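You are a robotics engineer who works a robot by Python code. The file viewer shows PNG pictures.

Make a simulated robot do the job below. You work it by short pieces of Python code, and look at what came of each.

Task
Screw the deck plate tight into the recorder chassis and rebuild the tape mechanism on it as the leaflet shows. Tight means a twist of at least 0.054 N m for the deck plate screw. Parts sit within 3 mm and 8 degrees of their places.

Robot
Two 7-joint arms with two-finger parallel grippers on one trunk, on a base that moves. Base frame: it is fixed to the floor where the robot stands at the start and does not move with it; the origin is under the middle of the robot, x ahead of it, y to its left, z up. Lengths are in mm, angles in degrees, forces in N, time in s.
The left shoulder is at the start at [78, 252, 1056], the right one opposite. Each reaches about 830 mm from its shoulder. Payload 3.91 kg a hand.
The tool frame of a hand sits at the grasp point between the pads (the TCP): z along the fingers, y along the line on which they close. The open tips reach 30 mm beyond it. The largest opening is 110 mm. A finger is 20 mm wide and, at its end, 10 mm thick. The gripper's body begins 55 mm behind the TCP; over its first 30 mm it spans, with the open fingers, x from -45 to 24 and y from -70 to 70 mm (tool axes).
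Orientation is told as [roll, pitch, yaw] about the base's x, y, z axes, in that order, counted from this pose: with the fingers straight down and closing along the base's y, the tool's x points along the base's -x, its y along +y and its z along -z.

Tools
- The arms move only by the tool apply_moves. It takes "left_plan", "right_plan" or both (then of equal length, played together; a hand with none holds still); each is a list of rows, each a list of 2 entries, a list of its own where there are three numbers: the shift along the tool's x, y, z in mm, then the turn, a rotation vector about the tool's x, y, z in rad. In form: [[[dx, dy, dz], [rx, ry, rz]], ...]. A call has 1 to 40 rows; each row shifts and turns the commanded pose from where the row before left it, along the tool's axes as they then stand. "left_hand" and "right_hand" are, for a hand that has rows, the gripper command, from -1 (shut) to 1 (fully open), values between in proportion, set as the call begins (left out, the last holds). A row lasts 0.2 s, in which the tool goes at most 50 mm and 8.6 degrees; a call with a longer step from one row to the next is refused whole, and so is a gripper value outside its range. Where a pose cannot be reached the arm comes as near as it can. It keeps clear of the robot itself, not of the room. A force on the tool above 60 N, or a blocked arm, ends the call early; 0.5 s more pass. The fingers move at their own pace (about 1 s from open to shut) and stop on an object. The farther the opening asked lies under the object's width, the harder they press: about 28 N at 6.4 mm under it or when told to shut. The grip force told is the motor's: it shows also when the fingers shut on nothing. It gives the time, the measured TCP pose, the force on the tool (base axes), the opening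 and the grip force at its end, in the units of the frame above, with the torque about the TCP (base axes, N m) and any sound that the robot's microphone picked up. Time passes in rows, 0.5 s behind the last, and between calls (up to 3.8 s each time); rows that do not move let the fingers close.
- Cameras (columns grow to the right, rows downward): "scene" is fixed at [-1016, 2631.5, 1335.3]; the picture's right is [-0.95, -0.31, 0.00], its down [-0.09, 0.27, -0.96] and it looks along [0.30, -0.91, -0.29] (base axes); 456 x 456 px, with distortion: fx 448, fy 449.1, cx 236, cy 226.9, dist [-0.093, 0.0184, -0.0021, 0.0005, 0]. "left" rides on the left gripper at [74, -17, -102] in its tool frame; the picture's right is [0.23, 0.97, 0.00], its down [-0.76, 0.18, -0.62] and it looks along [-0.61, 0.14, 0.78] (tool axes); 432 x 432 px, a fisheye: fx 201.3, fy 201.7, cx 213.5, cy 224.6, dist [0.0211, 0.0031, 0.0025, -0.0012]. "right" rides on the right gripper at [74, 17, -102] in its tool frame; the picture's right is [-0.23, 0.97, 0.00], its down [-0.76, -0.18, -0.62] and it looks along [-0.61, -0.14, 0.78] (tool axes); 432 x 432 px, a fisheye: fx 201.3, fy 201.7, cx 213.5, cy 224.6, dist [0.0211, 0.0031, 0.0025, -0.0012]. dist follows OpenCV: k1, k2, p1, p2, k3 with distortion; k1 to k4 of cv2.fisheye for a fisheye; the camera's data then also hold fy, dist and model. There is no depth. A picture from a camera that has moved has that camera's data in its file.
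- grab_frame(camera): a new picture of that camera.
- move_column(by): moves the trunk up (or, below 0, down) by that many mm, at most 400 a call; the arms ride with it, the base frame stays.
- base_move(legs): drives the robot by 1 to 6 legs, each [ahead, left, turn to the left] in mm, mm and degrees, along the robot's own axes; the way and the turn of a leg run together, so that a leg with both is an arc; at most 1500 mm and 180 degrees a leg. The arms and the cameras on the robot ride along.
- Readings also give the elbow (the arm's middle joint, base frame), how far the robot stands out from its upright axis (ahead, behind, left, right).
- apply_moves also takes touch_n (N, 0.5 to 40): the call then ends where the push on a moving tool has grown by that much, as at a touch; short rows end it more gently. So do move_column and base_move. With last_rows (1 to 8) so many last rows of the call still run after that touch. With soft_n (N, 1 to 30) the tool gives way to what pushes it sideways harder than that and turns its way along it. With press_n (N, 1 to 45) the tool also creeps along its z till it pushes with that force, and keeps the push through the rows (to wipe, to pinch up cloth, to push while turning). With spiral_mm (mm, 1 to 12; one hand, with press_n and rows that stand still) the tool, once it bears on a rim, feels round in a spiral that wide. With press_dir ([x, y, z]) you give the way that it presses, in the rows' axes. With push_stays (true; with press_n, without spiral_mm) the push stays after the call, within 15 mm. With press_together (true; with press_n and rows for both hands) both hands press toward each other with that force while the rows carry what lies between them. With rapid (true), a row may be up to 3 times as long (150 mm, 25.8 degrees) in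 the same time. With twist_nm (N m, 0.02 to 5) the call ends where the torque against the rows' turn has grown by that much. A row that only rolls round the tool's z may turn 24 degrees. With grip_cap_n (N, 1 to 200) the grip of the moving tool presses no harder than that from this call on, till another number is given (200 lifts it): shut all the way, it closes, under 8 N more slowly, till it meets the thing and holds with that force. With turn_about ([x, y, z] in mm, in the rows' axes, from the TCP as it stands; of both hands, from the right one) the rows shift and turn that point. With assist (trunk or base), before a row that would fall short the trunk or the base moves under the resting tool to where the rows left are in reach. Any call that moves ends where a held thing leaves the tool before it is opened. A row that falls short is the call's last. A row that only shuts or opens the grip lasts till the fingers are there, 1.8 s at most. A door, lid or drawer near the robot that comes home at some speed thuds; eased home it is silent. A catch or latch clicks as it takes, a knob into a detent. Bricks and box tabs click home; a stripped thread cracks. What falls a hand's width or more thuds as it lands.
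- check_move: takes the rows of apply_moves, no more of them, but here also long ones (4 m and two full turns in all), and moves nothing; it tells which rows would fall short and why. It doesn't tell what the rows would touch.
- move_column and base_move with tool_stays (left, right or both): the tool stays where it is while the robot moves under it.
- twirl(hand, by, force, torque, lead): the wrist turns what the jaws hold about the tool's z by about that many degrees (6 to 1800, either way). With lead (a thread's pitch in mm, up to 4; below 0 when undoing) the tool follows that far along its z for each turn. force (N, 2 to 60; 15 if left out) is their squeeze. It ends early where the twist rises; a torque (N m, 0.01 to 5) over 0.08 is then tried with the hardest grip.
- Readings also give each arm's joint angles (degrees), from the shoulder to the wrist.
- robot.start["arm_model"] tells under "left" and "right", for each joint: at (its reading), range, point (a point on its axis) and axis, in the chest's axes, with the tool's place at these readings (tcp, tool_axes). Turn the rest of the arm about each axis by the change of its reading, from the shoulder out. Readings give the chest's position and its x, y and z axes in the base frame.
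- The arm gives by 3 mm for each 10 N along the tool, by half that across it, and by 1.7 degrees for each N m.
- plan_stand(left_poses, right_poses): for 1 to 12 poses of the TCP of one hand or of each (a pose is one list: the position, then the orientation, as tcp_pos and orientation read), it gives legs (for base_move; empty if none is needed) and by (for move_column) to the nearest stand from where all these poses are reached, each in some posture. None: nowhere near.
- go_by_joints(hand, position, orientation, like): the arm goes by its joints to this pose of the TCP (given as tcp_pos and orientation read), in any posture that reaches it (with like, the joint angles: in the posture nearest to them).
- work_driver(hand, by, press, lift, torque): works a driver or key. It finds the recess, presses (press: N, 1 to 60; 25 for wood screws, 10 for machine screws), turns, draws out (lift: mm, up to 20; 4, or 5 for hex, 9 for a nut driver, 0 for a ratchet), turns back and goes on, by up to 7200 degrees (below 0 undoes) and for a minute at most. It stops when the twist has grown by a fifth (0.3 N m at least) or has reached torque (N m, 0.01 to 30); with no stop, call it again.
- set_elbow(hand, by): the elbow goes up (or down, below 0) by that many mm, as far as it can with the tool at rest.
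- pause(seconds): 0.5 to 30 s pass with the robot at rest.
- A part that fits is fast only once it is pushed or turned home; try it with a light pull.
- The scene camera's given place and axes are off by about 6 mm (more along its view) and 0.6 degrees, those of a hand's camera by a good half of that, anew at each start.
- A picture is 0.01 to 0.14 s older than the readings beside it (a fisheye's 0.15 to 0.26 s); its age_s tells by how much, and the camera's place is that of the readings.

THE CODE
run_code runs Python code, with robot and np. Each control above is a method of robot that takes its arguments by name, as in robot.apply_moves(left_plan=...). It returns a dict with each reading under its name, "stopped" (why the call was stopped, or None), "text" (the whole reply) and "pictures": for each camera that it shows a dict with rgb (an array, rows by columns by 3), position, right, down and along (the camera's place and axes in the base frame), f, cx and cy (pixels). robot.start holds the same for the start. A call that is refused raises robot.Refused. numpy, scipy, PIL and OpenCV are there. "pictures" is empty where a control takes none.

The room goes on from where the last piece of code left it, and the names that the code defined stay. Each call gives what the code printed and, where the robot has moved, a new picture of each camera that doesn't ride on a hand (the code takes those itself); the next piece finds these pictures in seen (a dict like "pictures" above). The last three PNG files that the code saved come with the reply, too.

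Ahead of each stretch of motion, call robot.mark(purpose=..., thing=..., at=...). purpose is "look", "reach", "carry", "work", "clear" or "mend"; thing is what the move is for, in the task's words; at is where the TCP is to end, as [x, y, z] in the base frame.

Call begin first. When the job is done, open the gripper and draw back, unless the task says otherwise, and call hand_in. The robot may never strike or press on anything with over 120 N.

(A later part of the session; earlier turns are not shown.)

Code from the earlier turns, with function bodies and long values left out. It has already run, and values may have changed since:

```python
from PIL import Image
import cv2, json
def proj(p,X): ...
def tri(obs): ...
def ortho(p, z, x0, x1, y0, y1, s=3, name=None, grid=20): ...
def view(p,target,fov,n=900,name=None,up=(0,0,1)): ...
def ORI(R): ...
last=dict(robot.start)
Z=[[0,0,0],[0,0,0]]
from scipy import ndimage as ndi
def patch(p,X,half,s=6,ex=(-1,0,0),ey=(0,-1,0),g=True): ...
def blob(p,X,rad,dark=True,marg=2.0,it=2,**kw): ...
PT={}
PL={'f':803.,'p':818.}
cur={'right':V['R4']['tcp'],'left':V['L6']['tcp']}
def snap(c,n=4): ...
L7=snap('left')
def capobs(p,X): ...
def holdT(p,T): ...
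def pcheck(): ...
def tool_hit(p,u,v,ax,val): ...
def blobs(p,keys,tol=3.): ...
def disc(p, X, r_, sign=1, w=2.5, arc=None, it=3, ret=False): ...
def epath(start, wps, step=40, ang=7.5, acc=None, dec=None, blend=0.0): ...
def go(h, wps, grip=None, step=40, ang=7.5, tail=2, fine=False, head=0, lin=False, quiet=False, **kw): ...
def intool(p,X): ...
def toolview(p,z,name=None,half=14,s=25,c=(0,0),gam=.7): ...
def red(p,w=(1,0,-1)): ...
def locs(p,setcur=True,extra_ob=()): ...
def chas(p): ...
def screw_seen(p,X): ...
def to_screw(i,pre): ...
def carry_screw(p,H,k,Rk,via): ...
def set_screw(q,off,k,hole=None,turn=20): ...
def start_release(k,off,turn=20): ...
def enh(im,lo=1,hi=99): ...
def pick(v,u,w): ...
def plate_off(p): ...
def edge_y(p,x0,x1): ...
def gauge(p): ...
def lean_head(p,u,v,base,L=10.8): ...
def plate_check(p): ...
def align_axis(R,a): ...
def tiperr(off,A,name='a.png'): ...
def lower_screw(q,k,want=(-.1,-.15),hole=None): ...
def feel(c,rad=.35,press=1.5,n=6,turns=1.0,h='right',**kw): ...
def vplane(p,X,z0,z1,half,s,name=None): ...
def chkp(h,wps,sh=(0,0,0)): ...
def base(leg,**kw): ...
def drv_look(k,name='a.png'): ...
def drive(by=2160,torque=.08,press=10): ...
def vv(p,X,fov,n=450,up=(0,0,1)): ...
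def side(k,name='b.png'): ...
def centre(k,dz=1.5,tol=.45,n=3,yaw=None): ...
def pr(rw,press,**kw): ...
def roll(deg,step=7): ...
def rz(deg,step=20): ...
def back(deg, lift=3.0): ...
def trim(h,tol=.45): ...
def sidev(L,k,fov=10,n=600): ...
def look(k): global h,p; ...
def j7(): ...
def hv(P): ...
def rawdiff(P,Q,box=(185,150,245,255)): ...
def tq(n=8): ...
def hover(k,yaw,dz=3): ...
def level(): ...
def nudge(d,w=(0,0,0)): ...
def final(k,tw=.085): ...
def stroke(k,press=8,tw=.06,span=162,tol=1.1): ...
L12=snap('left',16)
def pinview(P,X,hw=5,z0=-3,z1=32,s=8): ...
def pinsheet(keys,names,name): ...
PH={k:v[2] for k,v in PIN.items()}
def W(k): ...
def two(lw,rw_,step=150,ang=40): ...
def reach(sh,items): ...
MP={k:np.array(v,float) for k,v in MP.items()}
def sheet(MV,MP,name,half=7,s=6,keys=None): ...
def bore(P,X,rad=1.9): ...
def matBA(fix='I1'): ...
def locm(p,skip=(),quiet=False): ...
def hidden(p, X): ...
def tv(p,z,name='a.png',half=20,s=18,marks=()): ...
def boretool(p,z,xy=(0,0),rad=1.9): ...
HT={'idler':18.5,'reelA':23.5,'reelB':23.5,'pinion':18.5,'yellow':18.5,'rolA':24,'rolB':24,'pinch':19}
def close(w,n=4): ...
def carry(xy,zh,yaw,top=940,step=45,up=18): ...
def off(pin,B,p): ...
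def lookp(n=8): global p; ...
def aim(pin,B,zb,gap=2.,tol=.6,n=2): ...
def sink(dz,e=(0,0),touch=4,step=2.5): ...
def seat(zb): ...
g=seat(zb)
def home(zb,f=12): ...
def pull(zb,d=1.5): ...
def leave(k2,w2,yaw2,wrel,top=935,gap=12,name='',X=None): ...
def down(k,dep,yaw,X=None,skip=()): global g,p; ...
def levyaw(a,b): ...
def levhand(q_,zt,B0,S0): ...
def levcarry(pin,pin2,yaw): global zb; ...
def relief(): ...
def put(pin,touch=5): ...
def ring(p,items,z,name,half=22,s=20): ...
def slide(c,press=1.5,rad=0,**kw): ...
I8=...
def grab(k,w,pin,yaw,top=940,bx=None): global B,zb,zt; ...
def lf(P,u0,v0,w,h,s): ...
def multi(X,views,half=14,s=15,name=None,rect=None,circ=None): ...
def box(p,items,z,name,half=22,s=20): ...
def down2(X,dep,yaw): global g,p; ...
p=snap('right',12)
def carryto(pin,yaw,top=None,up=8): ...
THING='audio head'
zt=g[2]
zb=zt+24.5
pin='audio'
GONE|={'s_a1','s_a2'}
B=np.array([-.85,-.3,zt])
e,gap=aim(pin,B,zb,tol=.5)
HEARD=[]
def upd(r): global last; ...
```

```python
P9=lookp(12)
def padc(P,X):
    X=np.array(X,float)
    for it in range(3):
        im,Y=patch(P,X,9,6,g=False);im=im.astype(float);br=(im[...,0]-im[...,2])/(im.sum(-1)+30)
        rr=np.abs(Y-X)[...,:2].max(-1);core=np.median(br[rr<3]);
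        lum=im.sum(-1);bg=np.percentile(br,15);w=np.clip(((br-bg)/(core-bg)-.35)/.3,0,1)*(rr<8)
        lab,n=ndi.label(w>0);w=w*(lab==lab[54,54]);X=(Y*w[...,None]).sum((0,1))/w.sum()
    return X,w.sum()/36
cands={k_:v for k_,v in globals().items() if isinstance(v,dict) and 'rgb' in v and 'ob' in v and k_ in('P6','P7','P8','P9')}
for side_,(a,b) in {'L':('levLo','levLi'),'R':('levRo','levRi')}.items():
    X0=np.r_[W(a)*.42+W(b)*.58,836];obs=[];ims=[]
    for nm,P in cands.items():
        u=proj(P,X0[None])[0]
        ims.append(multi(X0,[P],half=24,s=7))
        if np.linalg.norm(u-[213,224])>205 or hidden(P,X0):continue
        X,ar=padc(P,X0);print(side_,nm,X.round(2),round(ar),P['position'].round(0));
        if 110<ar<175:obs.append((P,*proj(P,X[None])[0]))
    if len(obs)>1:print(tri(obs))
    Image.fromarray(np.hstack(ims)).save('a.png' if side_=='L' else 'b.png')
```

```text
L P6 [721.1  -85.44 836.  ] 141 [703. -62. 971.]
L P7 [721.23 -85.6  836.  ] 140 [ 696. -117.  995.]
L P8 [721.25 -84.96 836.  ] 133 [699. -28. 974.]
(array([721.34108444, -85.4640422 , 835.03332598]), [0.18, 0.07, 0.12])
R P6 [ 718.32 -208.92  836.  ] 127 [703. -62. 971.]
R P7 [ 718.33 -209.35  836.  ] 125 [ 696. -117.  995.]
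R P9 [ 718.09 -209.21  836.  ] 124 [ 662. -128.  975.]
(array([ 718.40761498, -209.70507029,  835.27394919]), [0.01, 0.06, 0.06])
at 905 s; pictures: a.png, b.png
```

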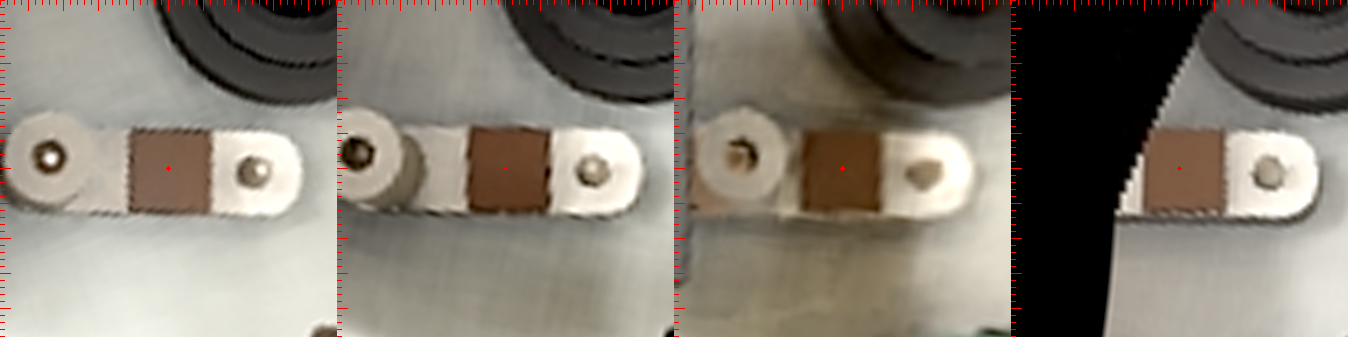

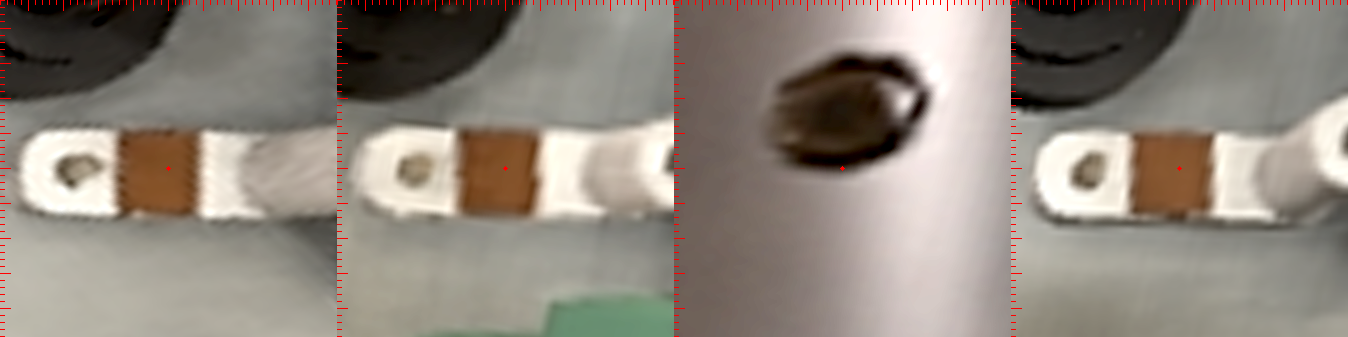

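```python
MO=np.array([856.8,112.2,834.5]);k='motor'
leave(k,36,-91.2,23,top=930,name='motor',X=MO,gap=10);THING='motor'
I14=snap('right',12);locm(I14)
a=multi(MO,[I14,I8,L12],half=16,s=13,circ=11.5)
b=multi(MO*[1,1,0]+[0,0,806.8],[I14,I8,L12],half=16,s=13,circ=11.5)
Image.fromarray(np.vstack([a,b])).save('a.png')
ims=[enh(view(P,MO-[0,0,14],fov,450)['rgb']) for P,fov in ((I14,22),(I8,20),(L7,11))]
Image.fromarray(np.hstack(ims)).save('b.png')
```

```text
t 910.1 right [857.8, 114.4, 875.8] [-0.2, -0.1, -91.2] err [1.  2.2 0.9] F [0.15, -0.16, 0.0] T [-0.01, -0.07, 0.01] open 36.1 grip 0.1 elb [683.2, -136.5, 1038.0]
locm ['pinch'] d [-0.66 -0.14  0.06] tcp [857.41 113.62 875.97] [ -0.19  -0.12 -91.17]
at 910 s; pictures: scene, a.png, b.png
```

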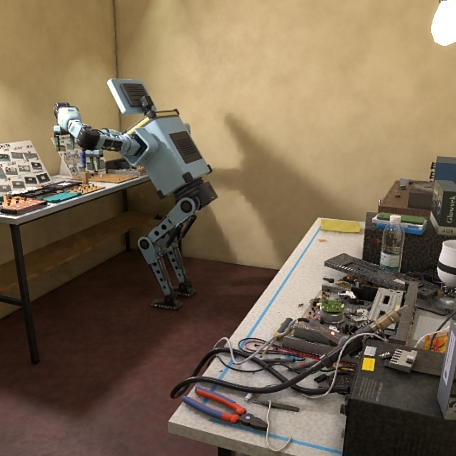

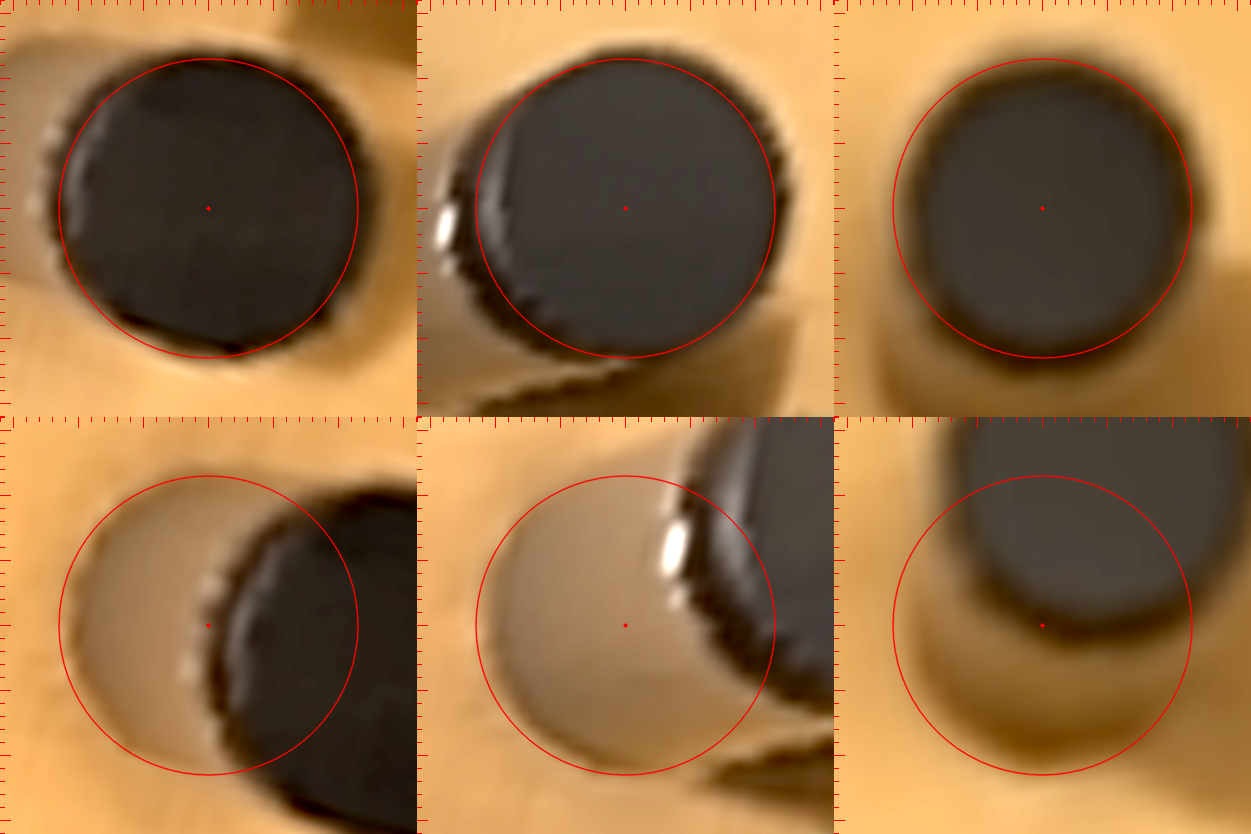

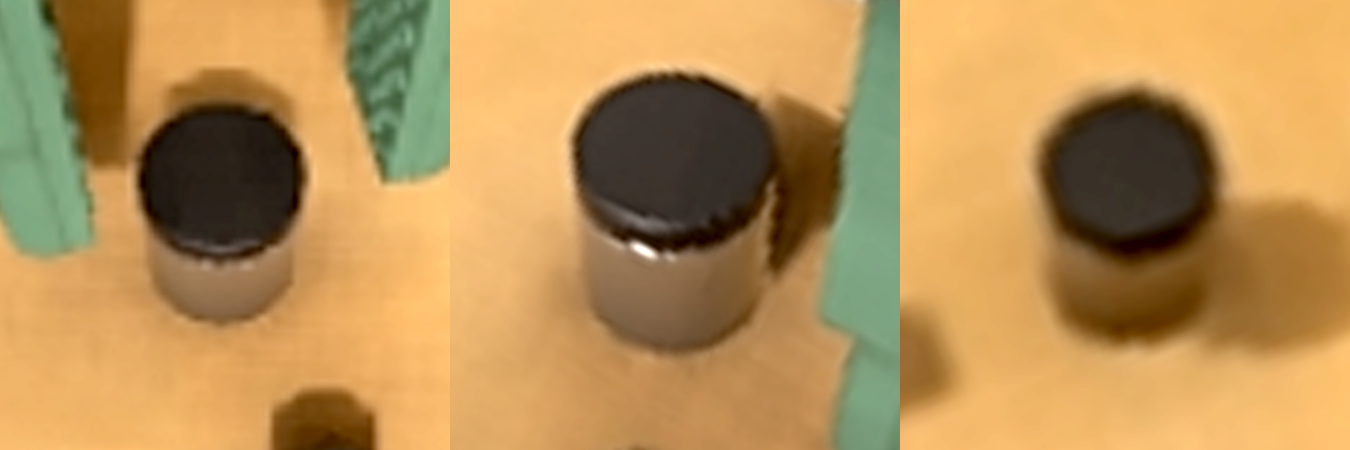

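```python
MO=np.array([857.1,111.4,834.5])
down2(MO,15,-91.2)
box(p,[(g[0],g[1],g[2],11.5),(g[0],g[1],g[2]+27.7,11.5)],g[2]+12,'a.png',half=28,s=16);I15=p
```

```text
locm ['pinch'] d [ 0.02 -0.21  0.02] tcp [857.58 111.66 848.29] [ 2.40e-01  9.00e-02 -9.11e+01]
  at grip [-0.29 -0.53 13.78] F [-0.28, 0.03, 0.15]
at 912 s; pictures: scene, a.png
```

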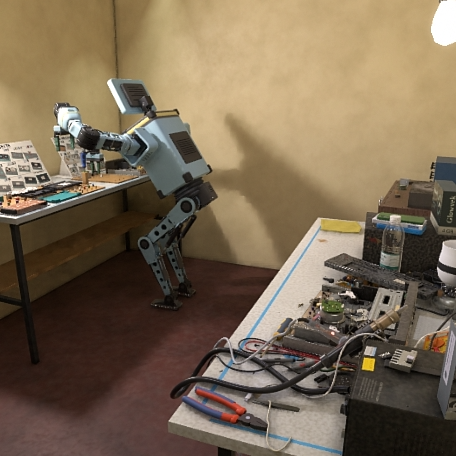

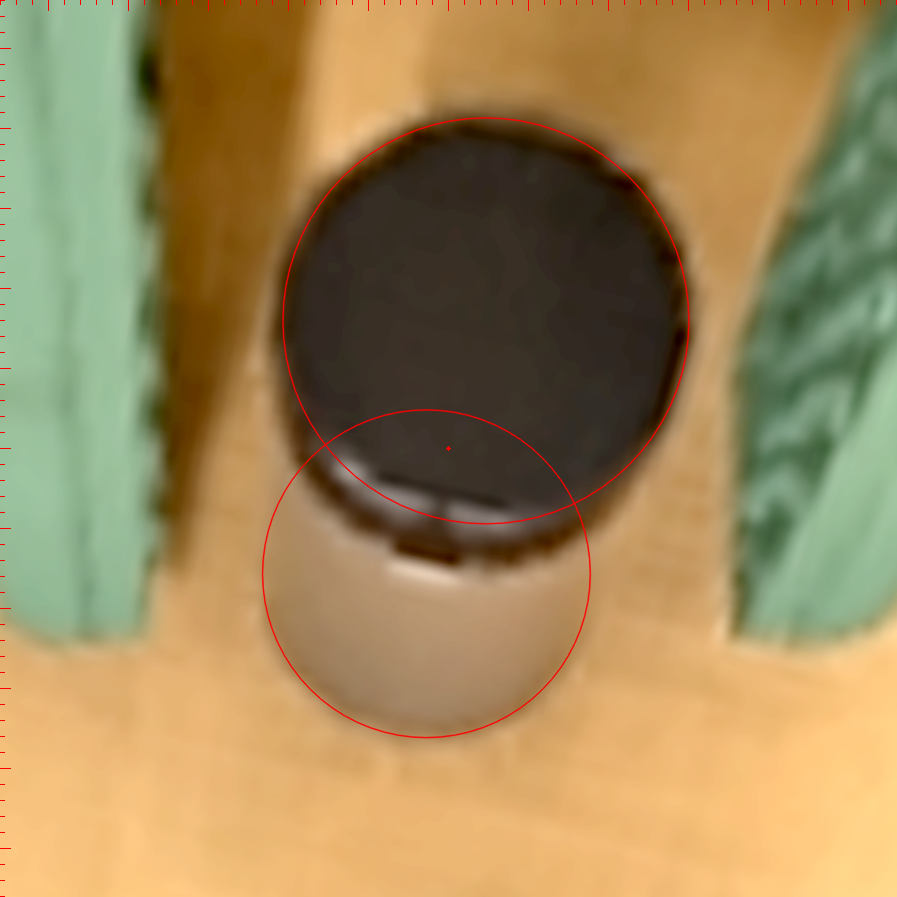

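```python
zt=g[2];close(24);zb=zt+27.6;B=np.array([-.35,0,zt]);pin='motor';PH['motor']=6
c=cur['right'][0]
robot.mark(purpose='carry',thing=THING,at=[*W('motor'),PL['s']+zb])
go('right',[(c+[0,0,14],None),(c+[-3,-8,42],None)],fine=True,step=18,tail=2)
p=snap('right',12);locm(p);I16=p
box(p,[(B[0],B[1],zt,11.5),(B[0],B[1],zb,11.5)],zt+12,'a.png',half=28,s=16)
ortho(p,806.8,835,880,90,135,16,'b.png',grid=10)
for dy in (7,-7):print(blob(p,[857.1,111.4+dy,806.8],2))
```

```text
closed 22.3 27.7 [-0.29, 0.03, -0.03]
t 914.5 right [852.8, 104.0, 891.5] [0.3, 0.1, -91.1] err [-0.9  1.4  0.5] F [0.34, 0.3, -0.85] T [-0.02, -0.01, -0.03] open 22.3 grip 27.5 elb [681.4, -149.8, 1049.3]
locm ['pinch'] d [-0.65  0.19  0.02] tcp [853.48 103.34 890.71] [  0.29   0.1  -91.07]
(array([857.33226046, 118.6601269 , 806.79996445]), np.float32(3.8733282), np.float32(116.928986))
(array([856.83757894, 104.0260172 , 806.80002723]), np.float32(3.770542), np.float32(94.321526))
at 915 s; pictures: scene, a.png, b.png
```

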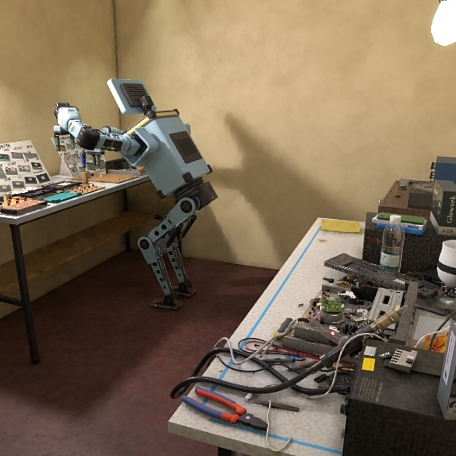

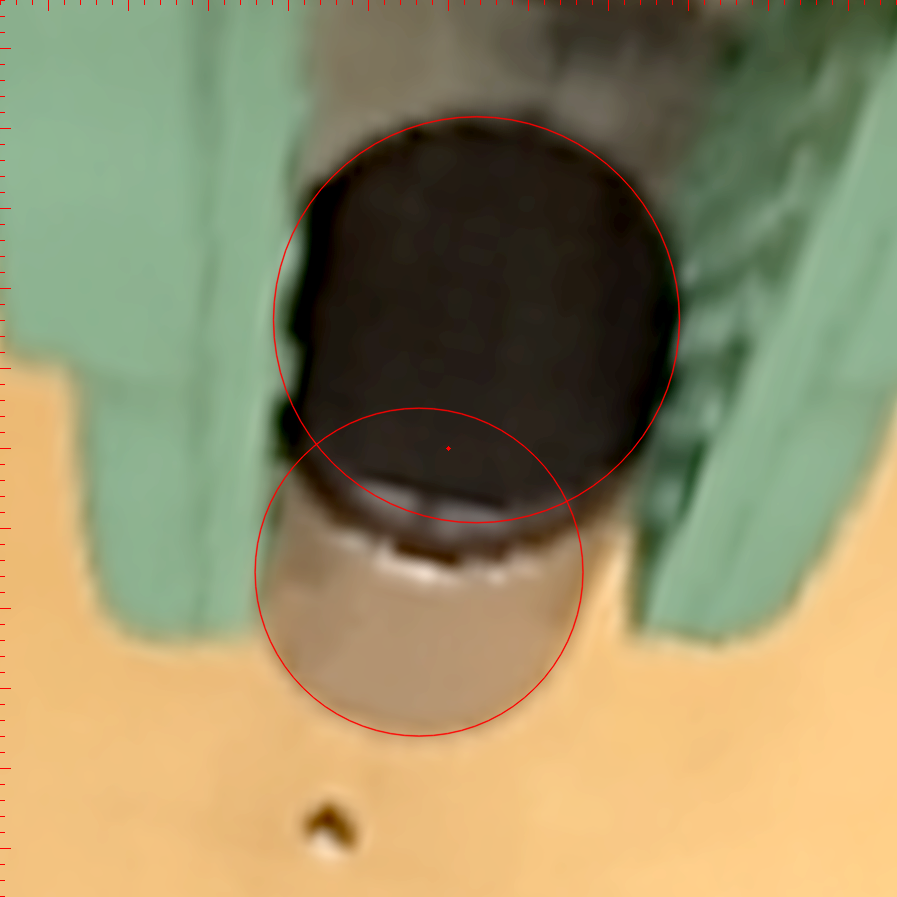

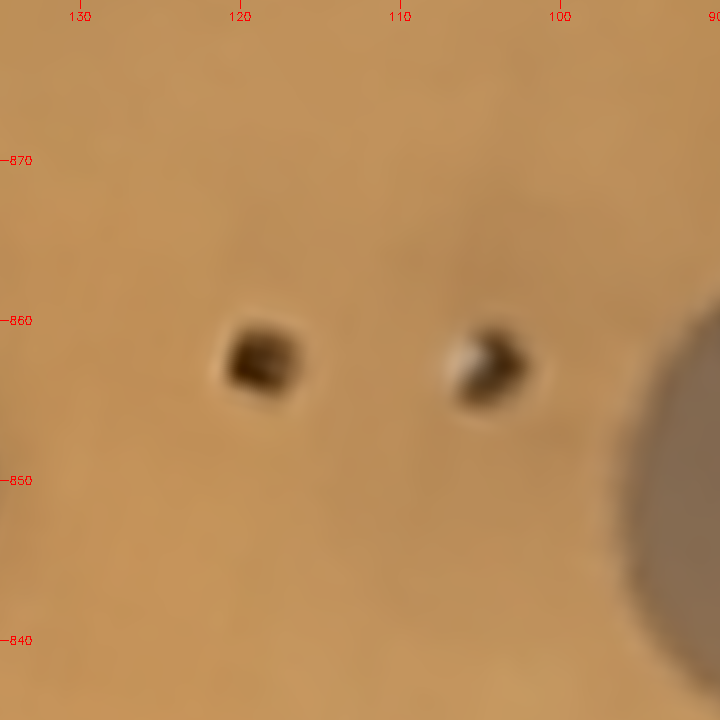

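```python
B=np.array([-.35,-.15,zt]);GONE|={'s_m1','s_m2','s_b5x'}
carryto(pin,-91.15,top=zb+912,up=10);print(off(pin,B,p),ORI(p['tcp'][1]))
e,gap=aim(pin,B,zb,tol=.5)
e1=intool(p,PT['s_m1'])
box(p,[(B[0],B[1],zt,11.5),(B[0],B[1],zb,11.5),(*e1,1.8)],zt+24,'b.png',half=28,s=16)
sink(gap+PH[pin]+.5,e,touch=3,step=1.5);gg=seat(zb);print(off(pin,B,p))
```

```text
t 918.2 right [621.2, -233.1, 883.3] [-0.2, -0.1, -91.1] err [-1.3  1.   1.2] F [0.31, 0.23, 0.25] T [0.0, 0.02, -0.01] open 22.3 grip 27.4 elb [381.5, -426.2, 1061.8]
(array([0.13106447, 0.67664796]), np.float64(46.2461791902511)) [ -0.22385365  -0.14609384 -90.94111808]
  off [0.13 0.68] gap 4.9 n 15
  off [-0.17 -0.36] gap 3.7 n 15
t 920.5 stopped: stopped in row 5 (right hand): the force on the tool changed by as much as was asked; the commanded pose now lies on the row's line, as far along as the tool got
  right [622.1, -232.8, 877.5] [-0.2, -0.1, -91.2] F [0.8, 1.2, -0.2] T [0.05, 0.01, 0.0] open 22.3 grip 27.5
  bottom above plate 5.27 F [0.28, -0.06, -1.06]
(array([ 0.27189355, -0.06384652]), np.float64(40.659378856405716))
at 921 s; pictures: scene, a.png, b.png
```

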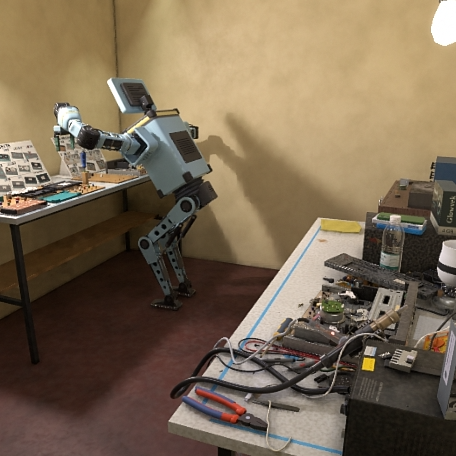

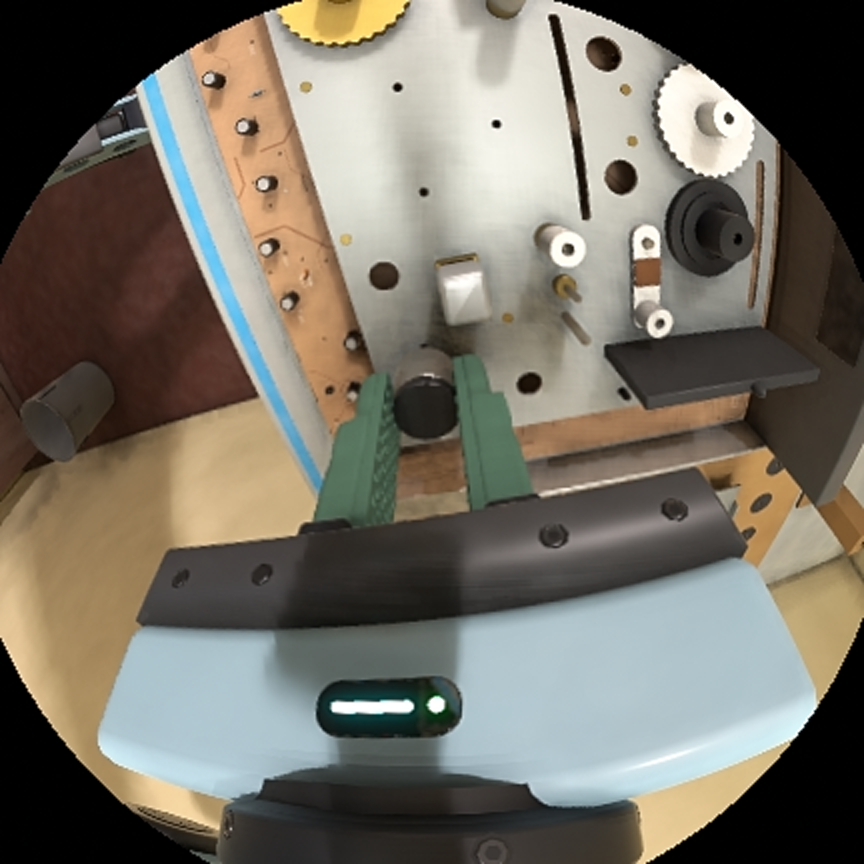

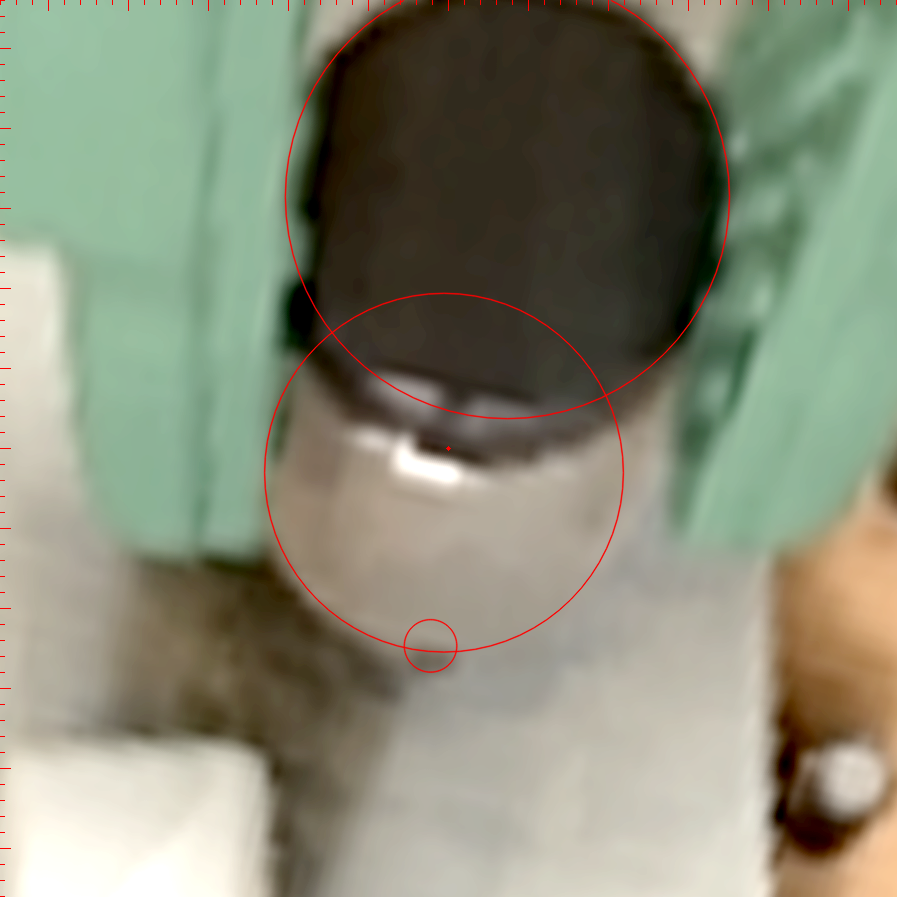

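```python
r=feel([.3,0],rad=.55,press=2,n=8,turns=1.0);gg=seat(zb);print(off(pin,B,p))
box(p,[(B[0],B[1],zt,11.5),(B[0],B[1],zb,11.5)],zt+12,'b.png',half=28,s=16)
```

```text
t 923.8 stopped: None
  right [622.1, -232.9, 877.5] [-0.2, -0.1, -91.2] F [-0.9, 1.3, 3.3] T [0.05, 0.01, -0.02] open 22.3 grip 26.9
  bottom above plate 5.19 F [-0.2, 0.41, 2.29]
(array([ 0.30060771, -0.07297534]), np.float64(40.574354376249985))
at 924 s; pictures: scene, b.png
```

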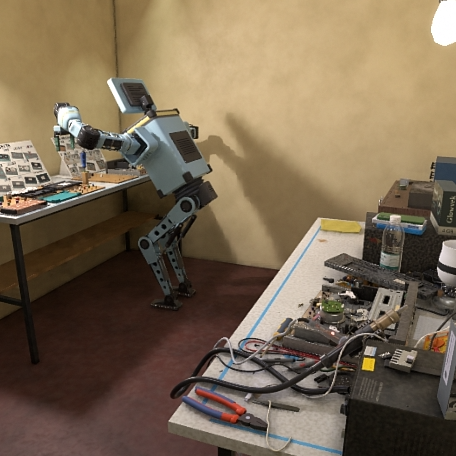

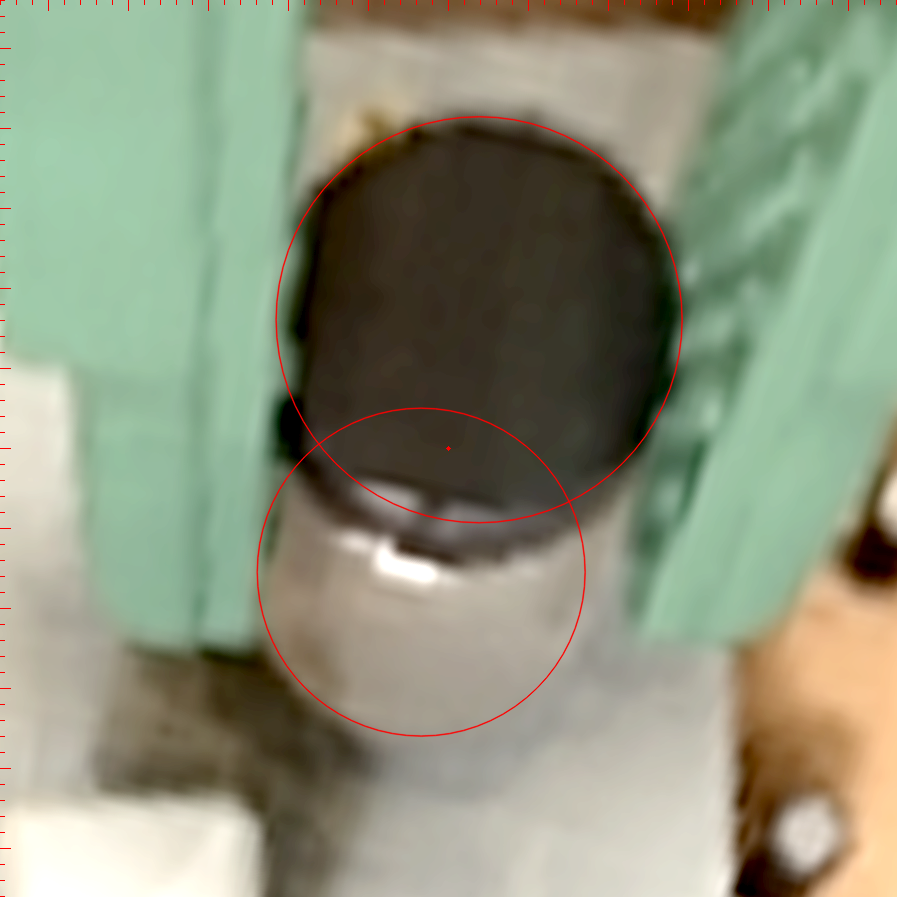

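```python
TB=dict(turn_about=[float(B[0]),float(B[1]),float(zb)])
r=pr([Z]+rz(9,1.0)+[Z],2.5,twist_nm=.05,**TB);gg=seat(zb);print(off(pin,B,p),ORI(p['tcp'][1]))
if gg>3.5 and not r['stopped']:
    r=pr([Z]+rz(-8,2)+rz(-10,1.0)+[Z],2.5,twist_nm=.05,**TB);gg=seat(zb);print(off(pin,B,p),ORI(p['tcp'][1]))
```

```text
t 925.5 stopped: stopped in row 4 (right hand): the torque grew by the amount asked; the commanded pose is now the measured one
  right [622.1, -232.9, 877.5] [-0.2, -0.1, -91.6] F [-0.7, -0.6, -0.1] T [0.01, 0.01, 0.11] open 22.3 grip 28.2
  mean None j7 -44.1
  bottom above plate 5.10 F [-0.11, 0.02, 0.39]
(array([ 0.26277584, -0.09634574]), np.float64(40.481464545920886)) [ -0.12804208  -0.1069987  -91.54681044]
at 926 s; pictures: scene
```

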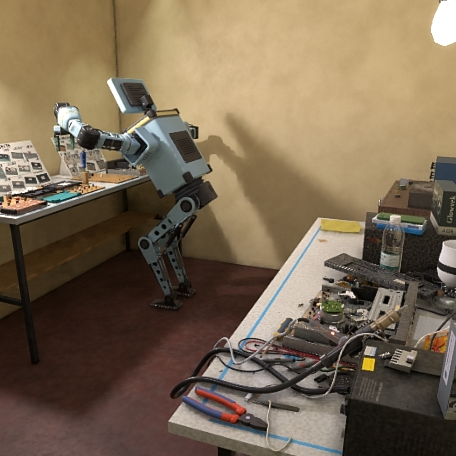

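```python
robot.mark(purpose='work',thing=THING,at=[*W('motor'),PL['s']+zb])
r=pr([[[0,0,0],[0,0,float(np.radians(-.3))]]]+[Z]*6,14);gg=seat(zb);print(last['right_torque'])
box(p,[(B[0],B[1],zt,11.5),(B[0],B[1],zb,11.5)],zt+12,'b.png',half=28,s=16)
Image.fromarray(cv2.resize(p['rgb'],None,fx=2,fy=2,interpolation=cv2.INTER_CUBIC)).save('a.png')
```

```text
>>> heard: snap
t 927.5 stopped: None
  right [620.9, -233.4, 872.3] [0.0, -0.2, -91.7] F [-1.6, -2.2, 11.9] T [-0.01, 0.05, 0.05] open 22.3 grip 27.5
  mean [-1.14, -0.3, 9.29] j7 -44.0
   ['heard: snap']
  bottom above plate 0.50 F [-1.62, -0.91, 11.77]
[-0.02, 0.06, 0.06]
at 928 s; pictures: scene, b.png, a.png
```

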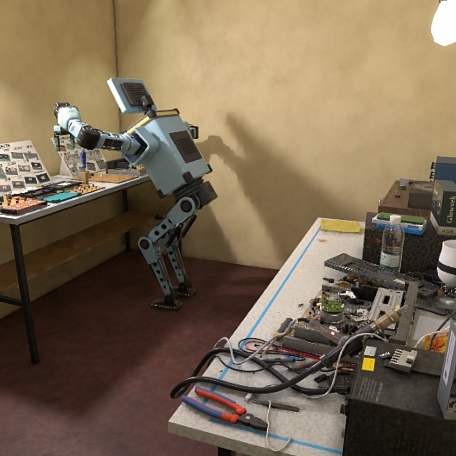

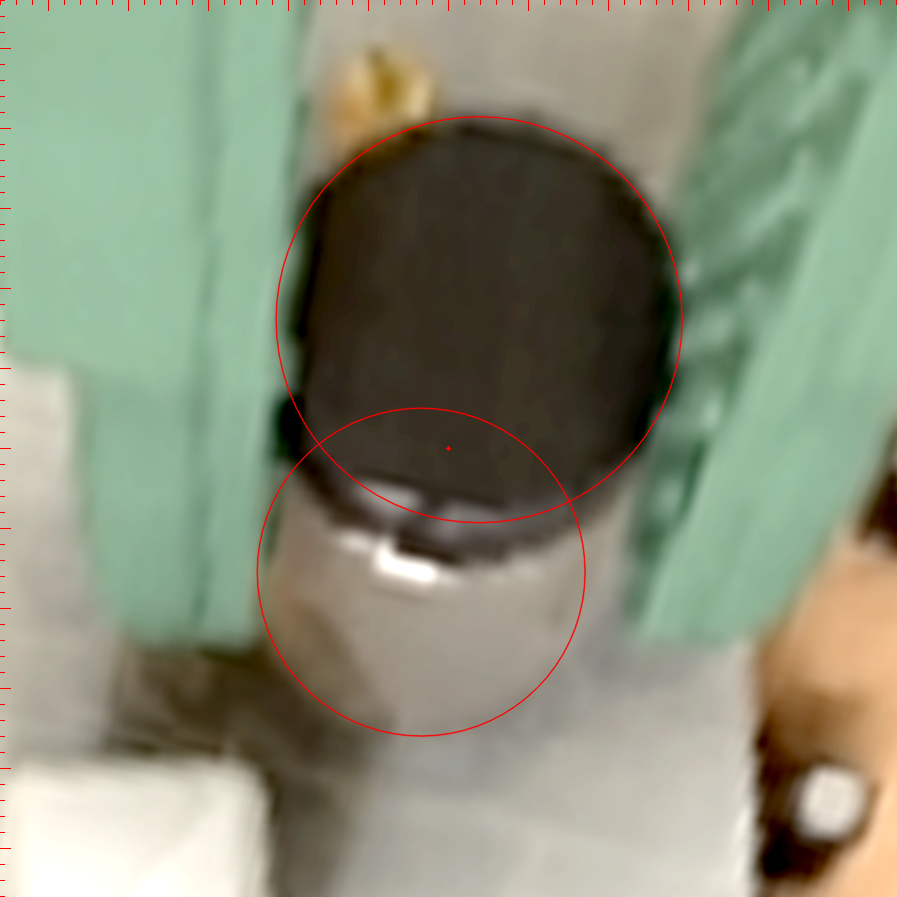

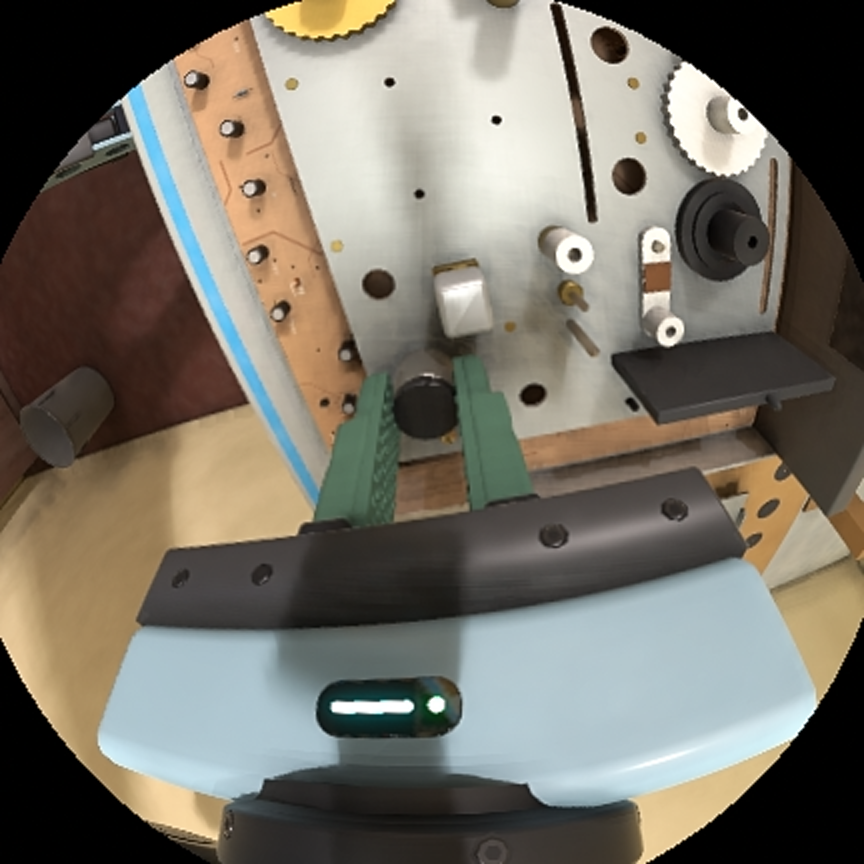

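```python
fz=pull(zb,last['right_mean force'][2]/2.3+1.4)
if fz<-1.5:
    k='pinch'
    leave(k,26,-91.2,30,top=935,name='pinch roller');THING='pinch roller'
    down(k,11,-91.2);I17=p
    box(p,[(g[0],g[1],g[2],7.5),(g[0],g[1],g[2],2),(g[0],g[1],g[2]+19,7.5)],g[2]+12,'a.png',half=22,s=20)
    Image.fromarray(cv2.resize(p['rgb'],None,fx=2,fy=2,interpolation=cv2.INTER_CUBIC)).save('b.png')
```

```text
pull F [-0.36, 0.43, -2.74]
  bottom above plate 0.53
t 934.8 right [852.6, 160.1, 869.9] [0.1, 0.1, -91.1] err [-1.2  1.6  1.7] F [-0.04, -0.17, -0.14] T [-0.02, 0.04, -0.02] open 26.6 grip 0.1 elb [683.0, -95.9, 1042.3]
locm ['pinch'] d [ 0.48 -0.03 -0.02] tcp [853.49 159.19 869.35] [ 8.000e-02  1.000e-01 -9.112e+01]
  hover [-0.78  0.24 43.59]
locm ['pinch'] d [ 0.11 -0.01 -0.01] tcp [853.8  157.74 844.07] [ 6.000e-02  7.000e-02 -9.111e+01]
  at grip [ 0.71 -0.05 18.31] (array([ 0.71267452, -0.05890335, 18.31114358]), np.float32(4.4891186)) F [-0.02, -0.01, -0.22]
at 936 s; pictures: scene, a.png, b.png
```

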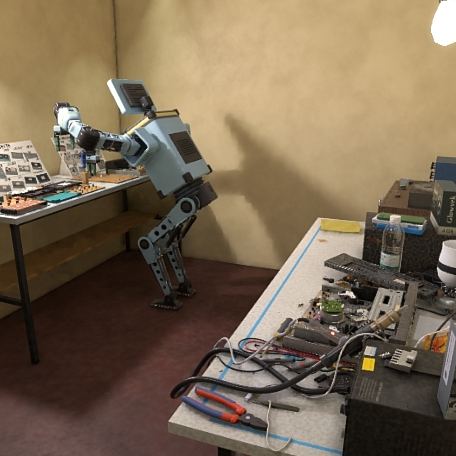

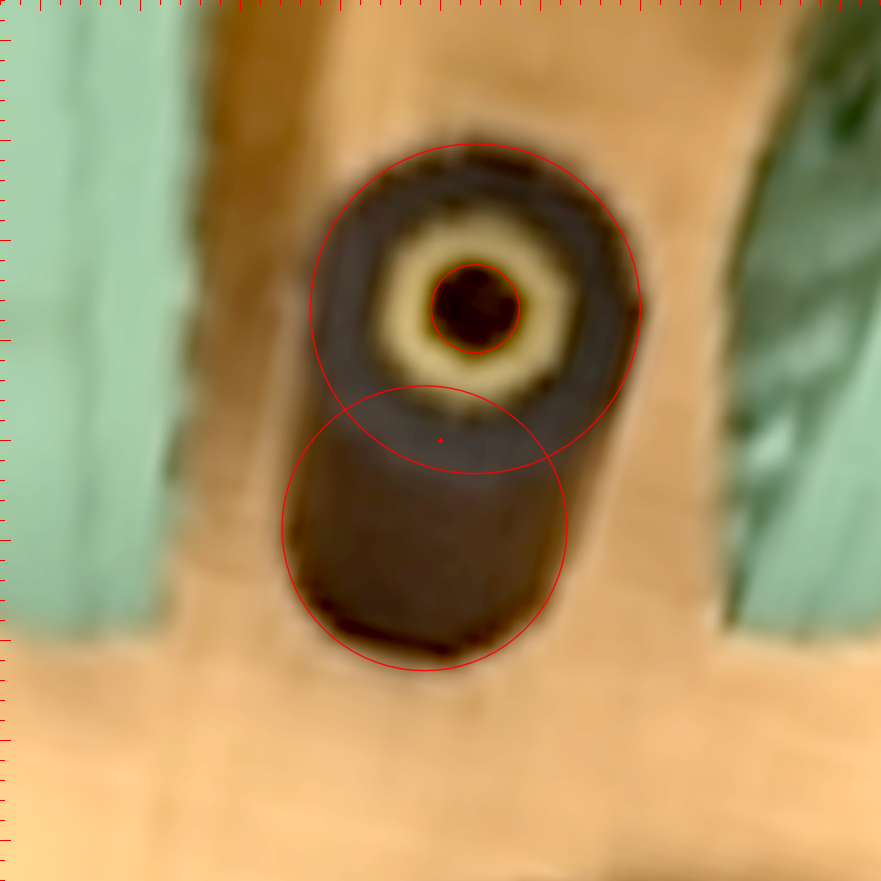

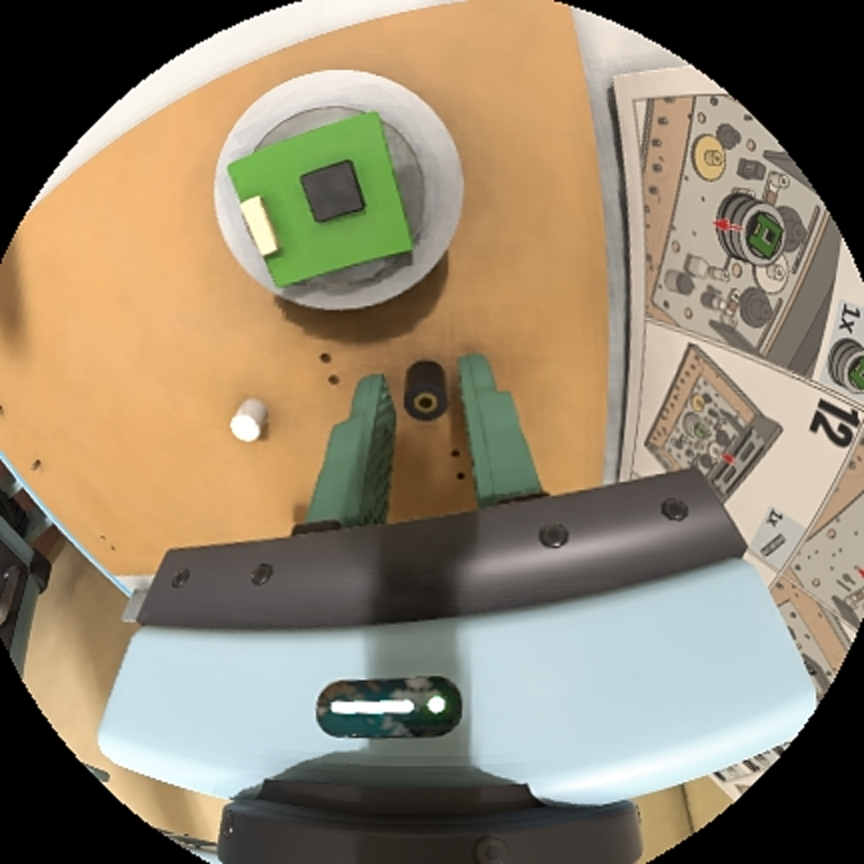

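```python
HT['pinch']=18.4
pin='pinch';grab(k,15,pin,-91.2,top=g[2]+18.4+908,bx=.65);B[1]=-.15;gg=put(pin)
Image.fromarray(cv2.resize(p['rgb'],None,fx=2,fy=2,interpolation=cv2.INTER_CUBIC)).save('a.png');P10=p
pb_=intool(p,np.r_[W(pin),PL['s']]);pt_=intool(p,np.r_[W(pin),PL['s']+28])
box(p,[(B[0],0,zt,7.5),(B[0],0,zt,2),(B[0],0,zb,7.5),(*pb_,1.8),(*pt_,1.)],zt+12,'b.png',half=22,s=20)
```

```text
closed 14.2 20.7 [-0.23, -0.1, -0.15]
t 941.2 right [681.8, -225.3, 902.3] [-0.1, -0.2, -91.2] err [-0.7  0.1  2.1] F [-0.07, -0.21, 0.29] T [-0.01, 0.02, 0.01] open 14.2 grip 20.8 elb [439.8, -415.6, 1054.7]
  bore now (array([-0.06155769,  0.02648346, 18.31128764]), np.float32(4.352224)) B [ 0.65  0.   18.31]
  off [ 0.01 -0.42] gap 7.2 n 11
t 944.6 stopped: None
  right [681.5, -224.8, 867.3] [-0.1, -0.2, -91.2] F [-0.6, 0.0, 0.4] T [0.0, 0.02, -0.04] open 14.2 grip 21.2
  bottom above plate -0.46 F [-0.19, -0.39, 0.37]
(array([-0.35319268,  0.00145727]), np.float64(8.253218406947237))
at 945 s; pictures: scene, a.png, b.png
```

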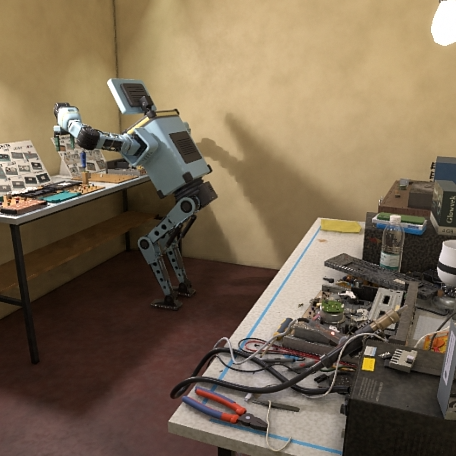

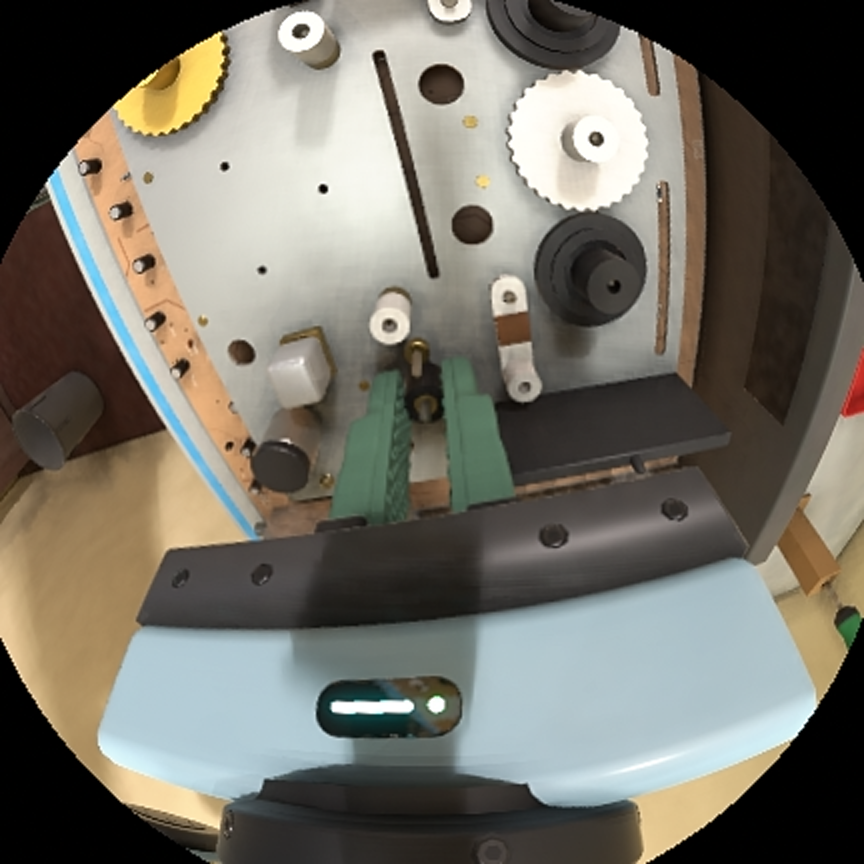

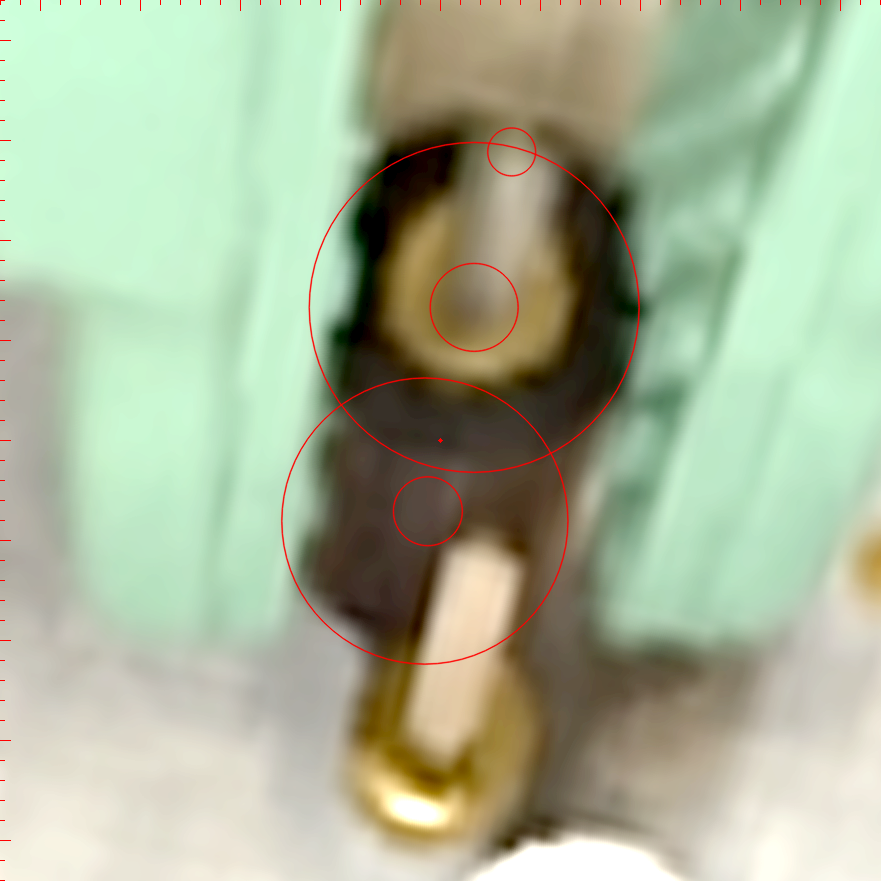

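```python
MP['e1']=np.array([818.3,176.9,806.8]);MP['e2']=np.array([818.1,166.9,806.8]);MP['m1']=np.array([857.3,118.5,806.8]);MP['m2']=np.array([857.,104.5,806.8])
for kk in('e1','e2'):
    b=blob(I17,MP[kk],2);print(kk,b);MP[kk]=b[0]
CA=np.array([778.2,163.0,818.7]);k='cap'
leave(k,23,-91.2,22,top=930,name='white cap',X=CA,gap=10);THING='white cap'
I18=snap('right',12);locm(I18)
a=multi(CA,[I18,I17,I8],half=12,s=17,circ=6.5)
b=multi(CA*[1,1,0]+[0,0,806.8],[I18,I17,I8],half=12,s=17,circ=6.5)
Image.fromarray(np.vstack([a,b])).save('a.png')
```

```text
e1 (array([818.5372962 , 176.85612248, 806.80001507]), np.float32(3.9943786), np.float32(112.84761))
e2 (array([818.21035333, 166.84695366, 806.80000889]), np.float32(4.1332803), np.float32(95.86424))
t 950.5 right [778.4, 164.0, 859.0] [-0.3, -0.1, -91.1] err [ 0.2  1.  -0.1] F [0.42, 0.02, -0.32] T [-0.01, -0.03, 0.02] open 22.1 grip 0.1 elb [681.6, -127.2, 1029.4]
locm ['e1', 'e2', 'm1', 'm2'] d [-0.05 -0.62 -0.38] tcp [778.98 163.39 857.54] [-2.200e-01 -8.000e-02 -9.114e+01]
at 951 s; pictures: scene, a.png
```

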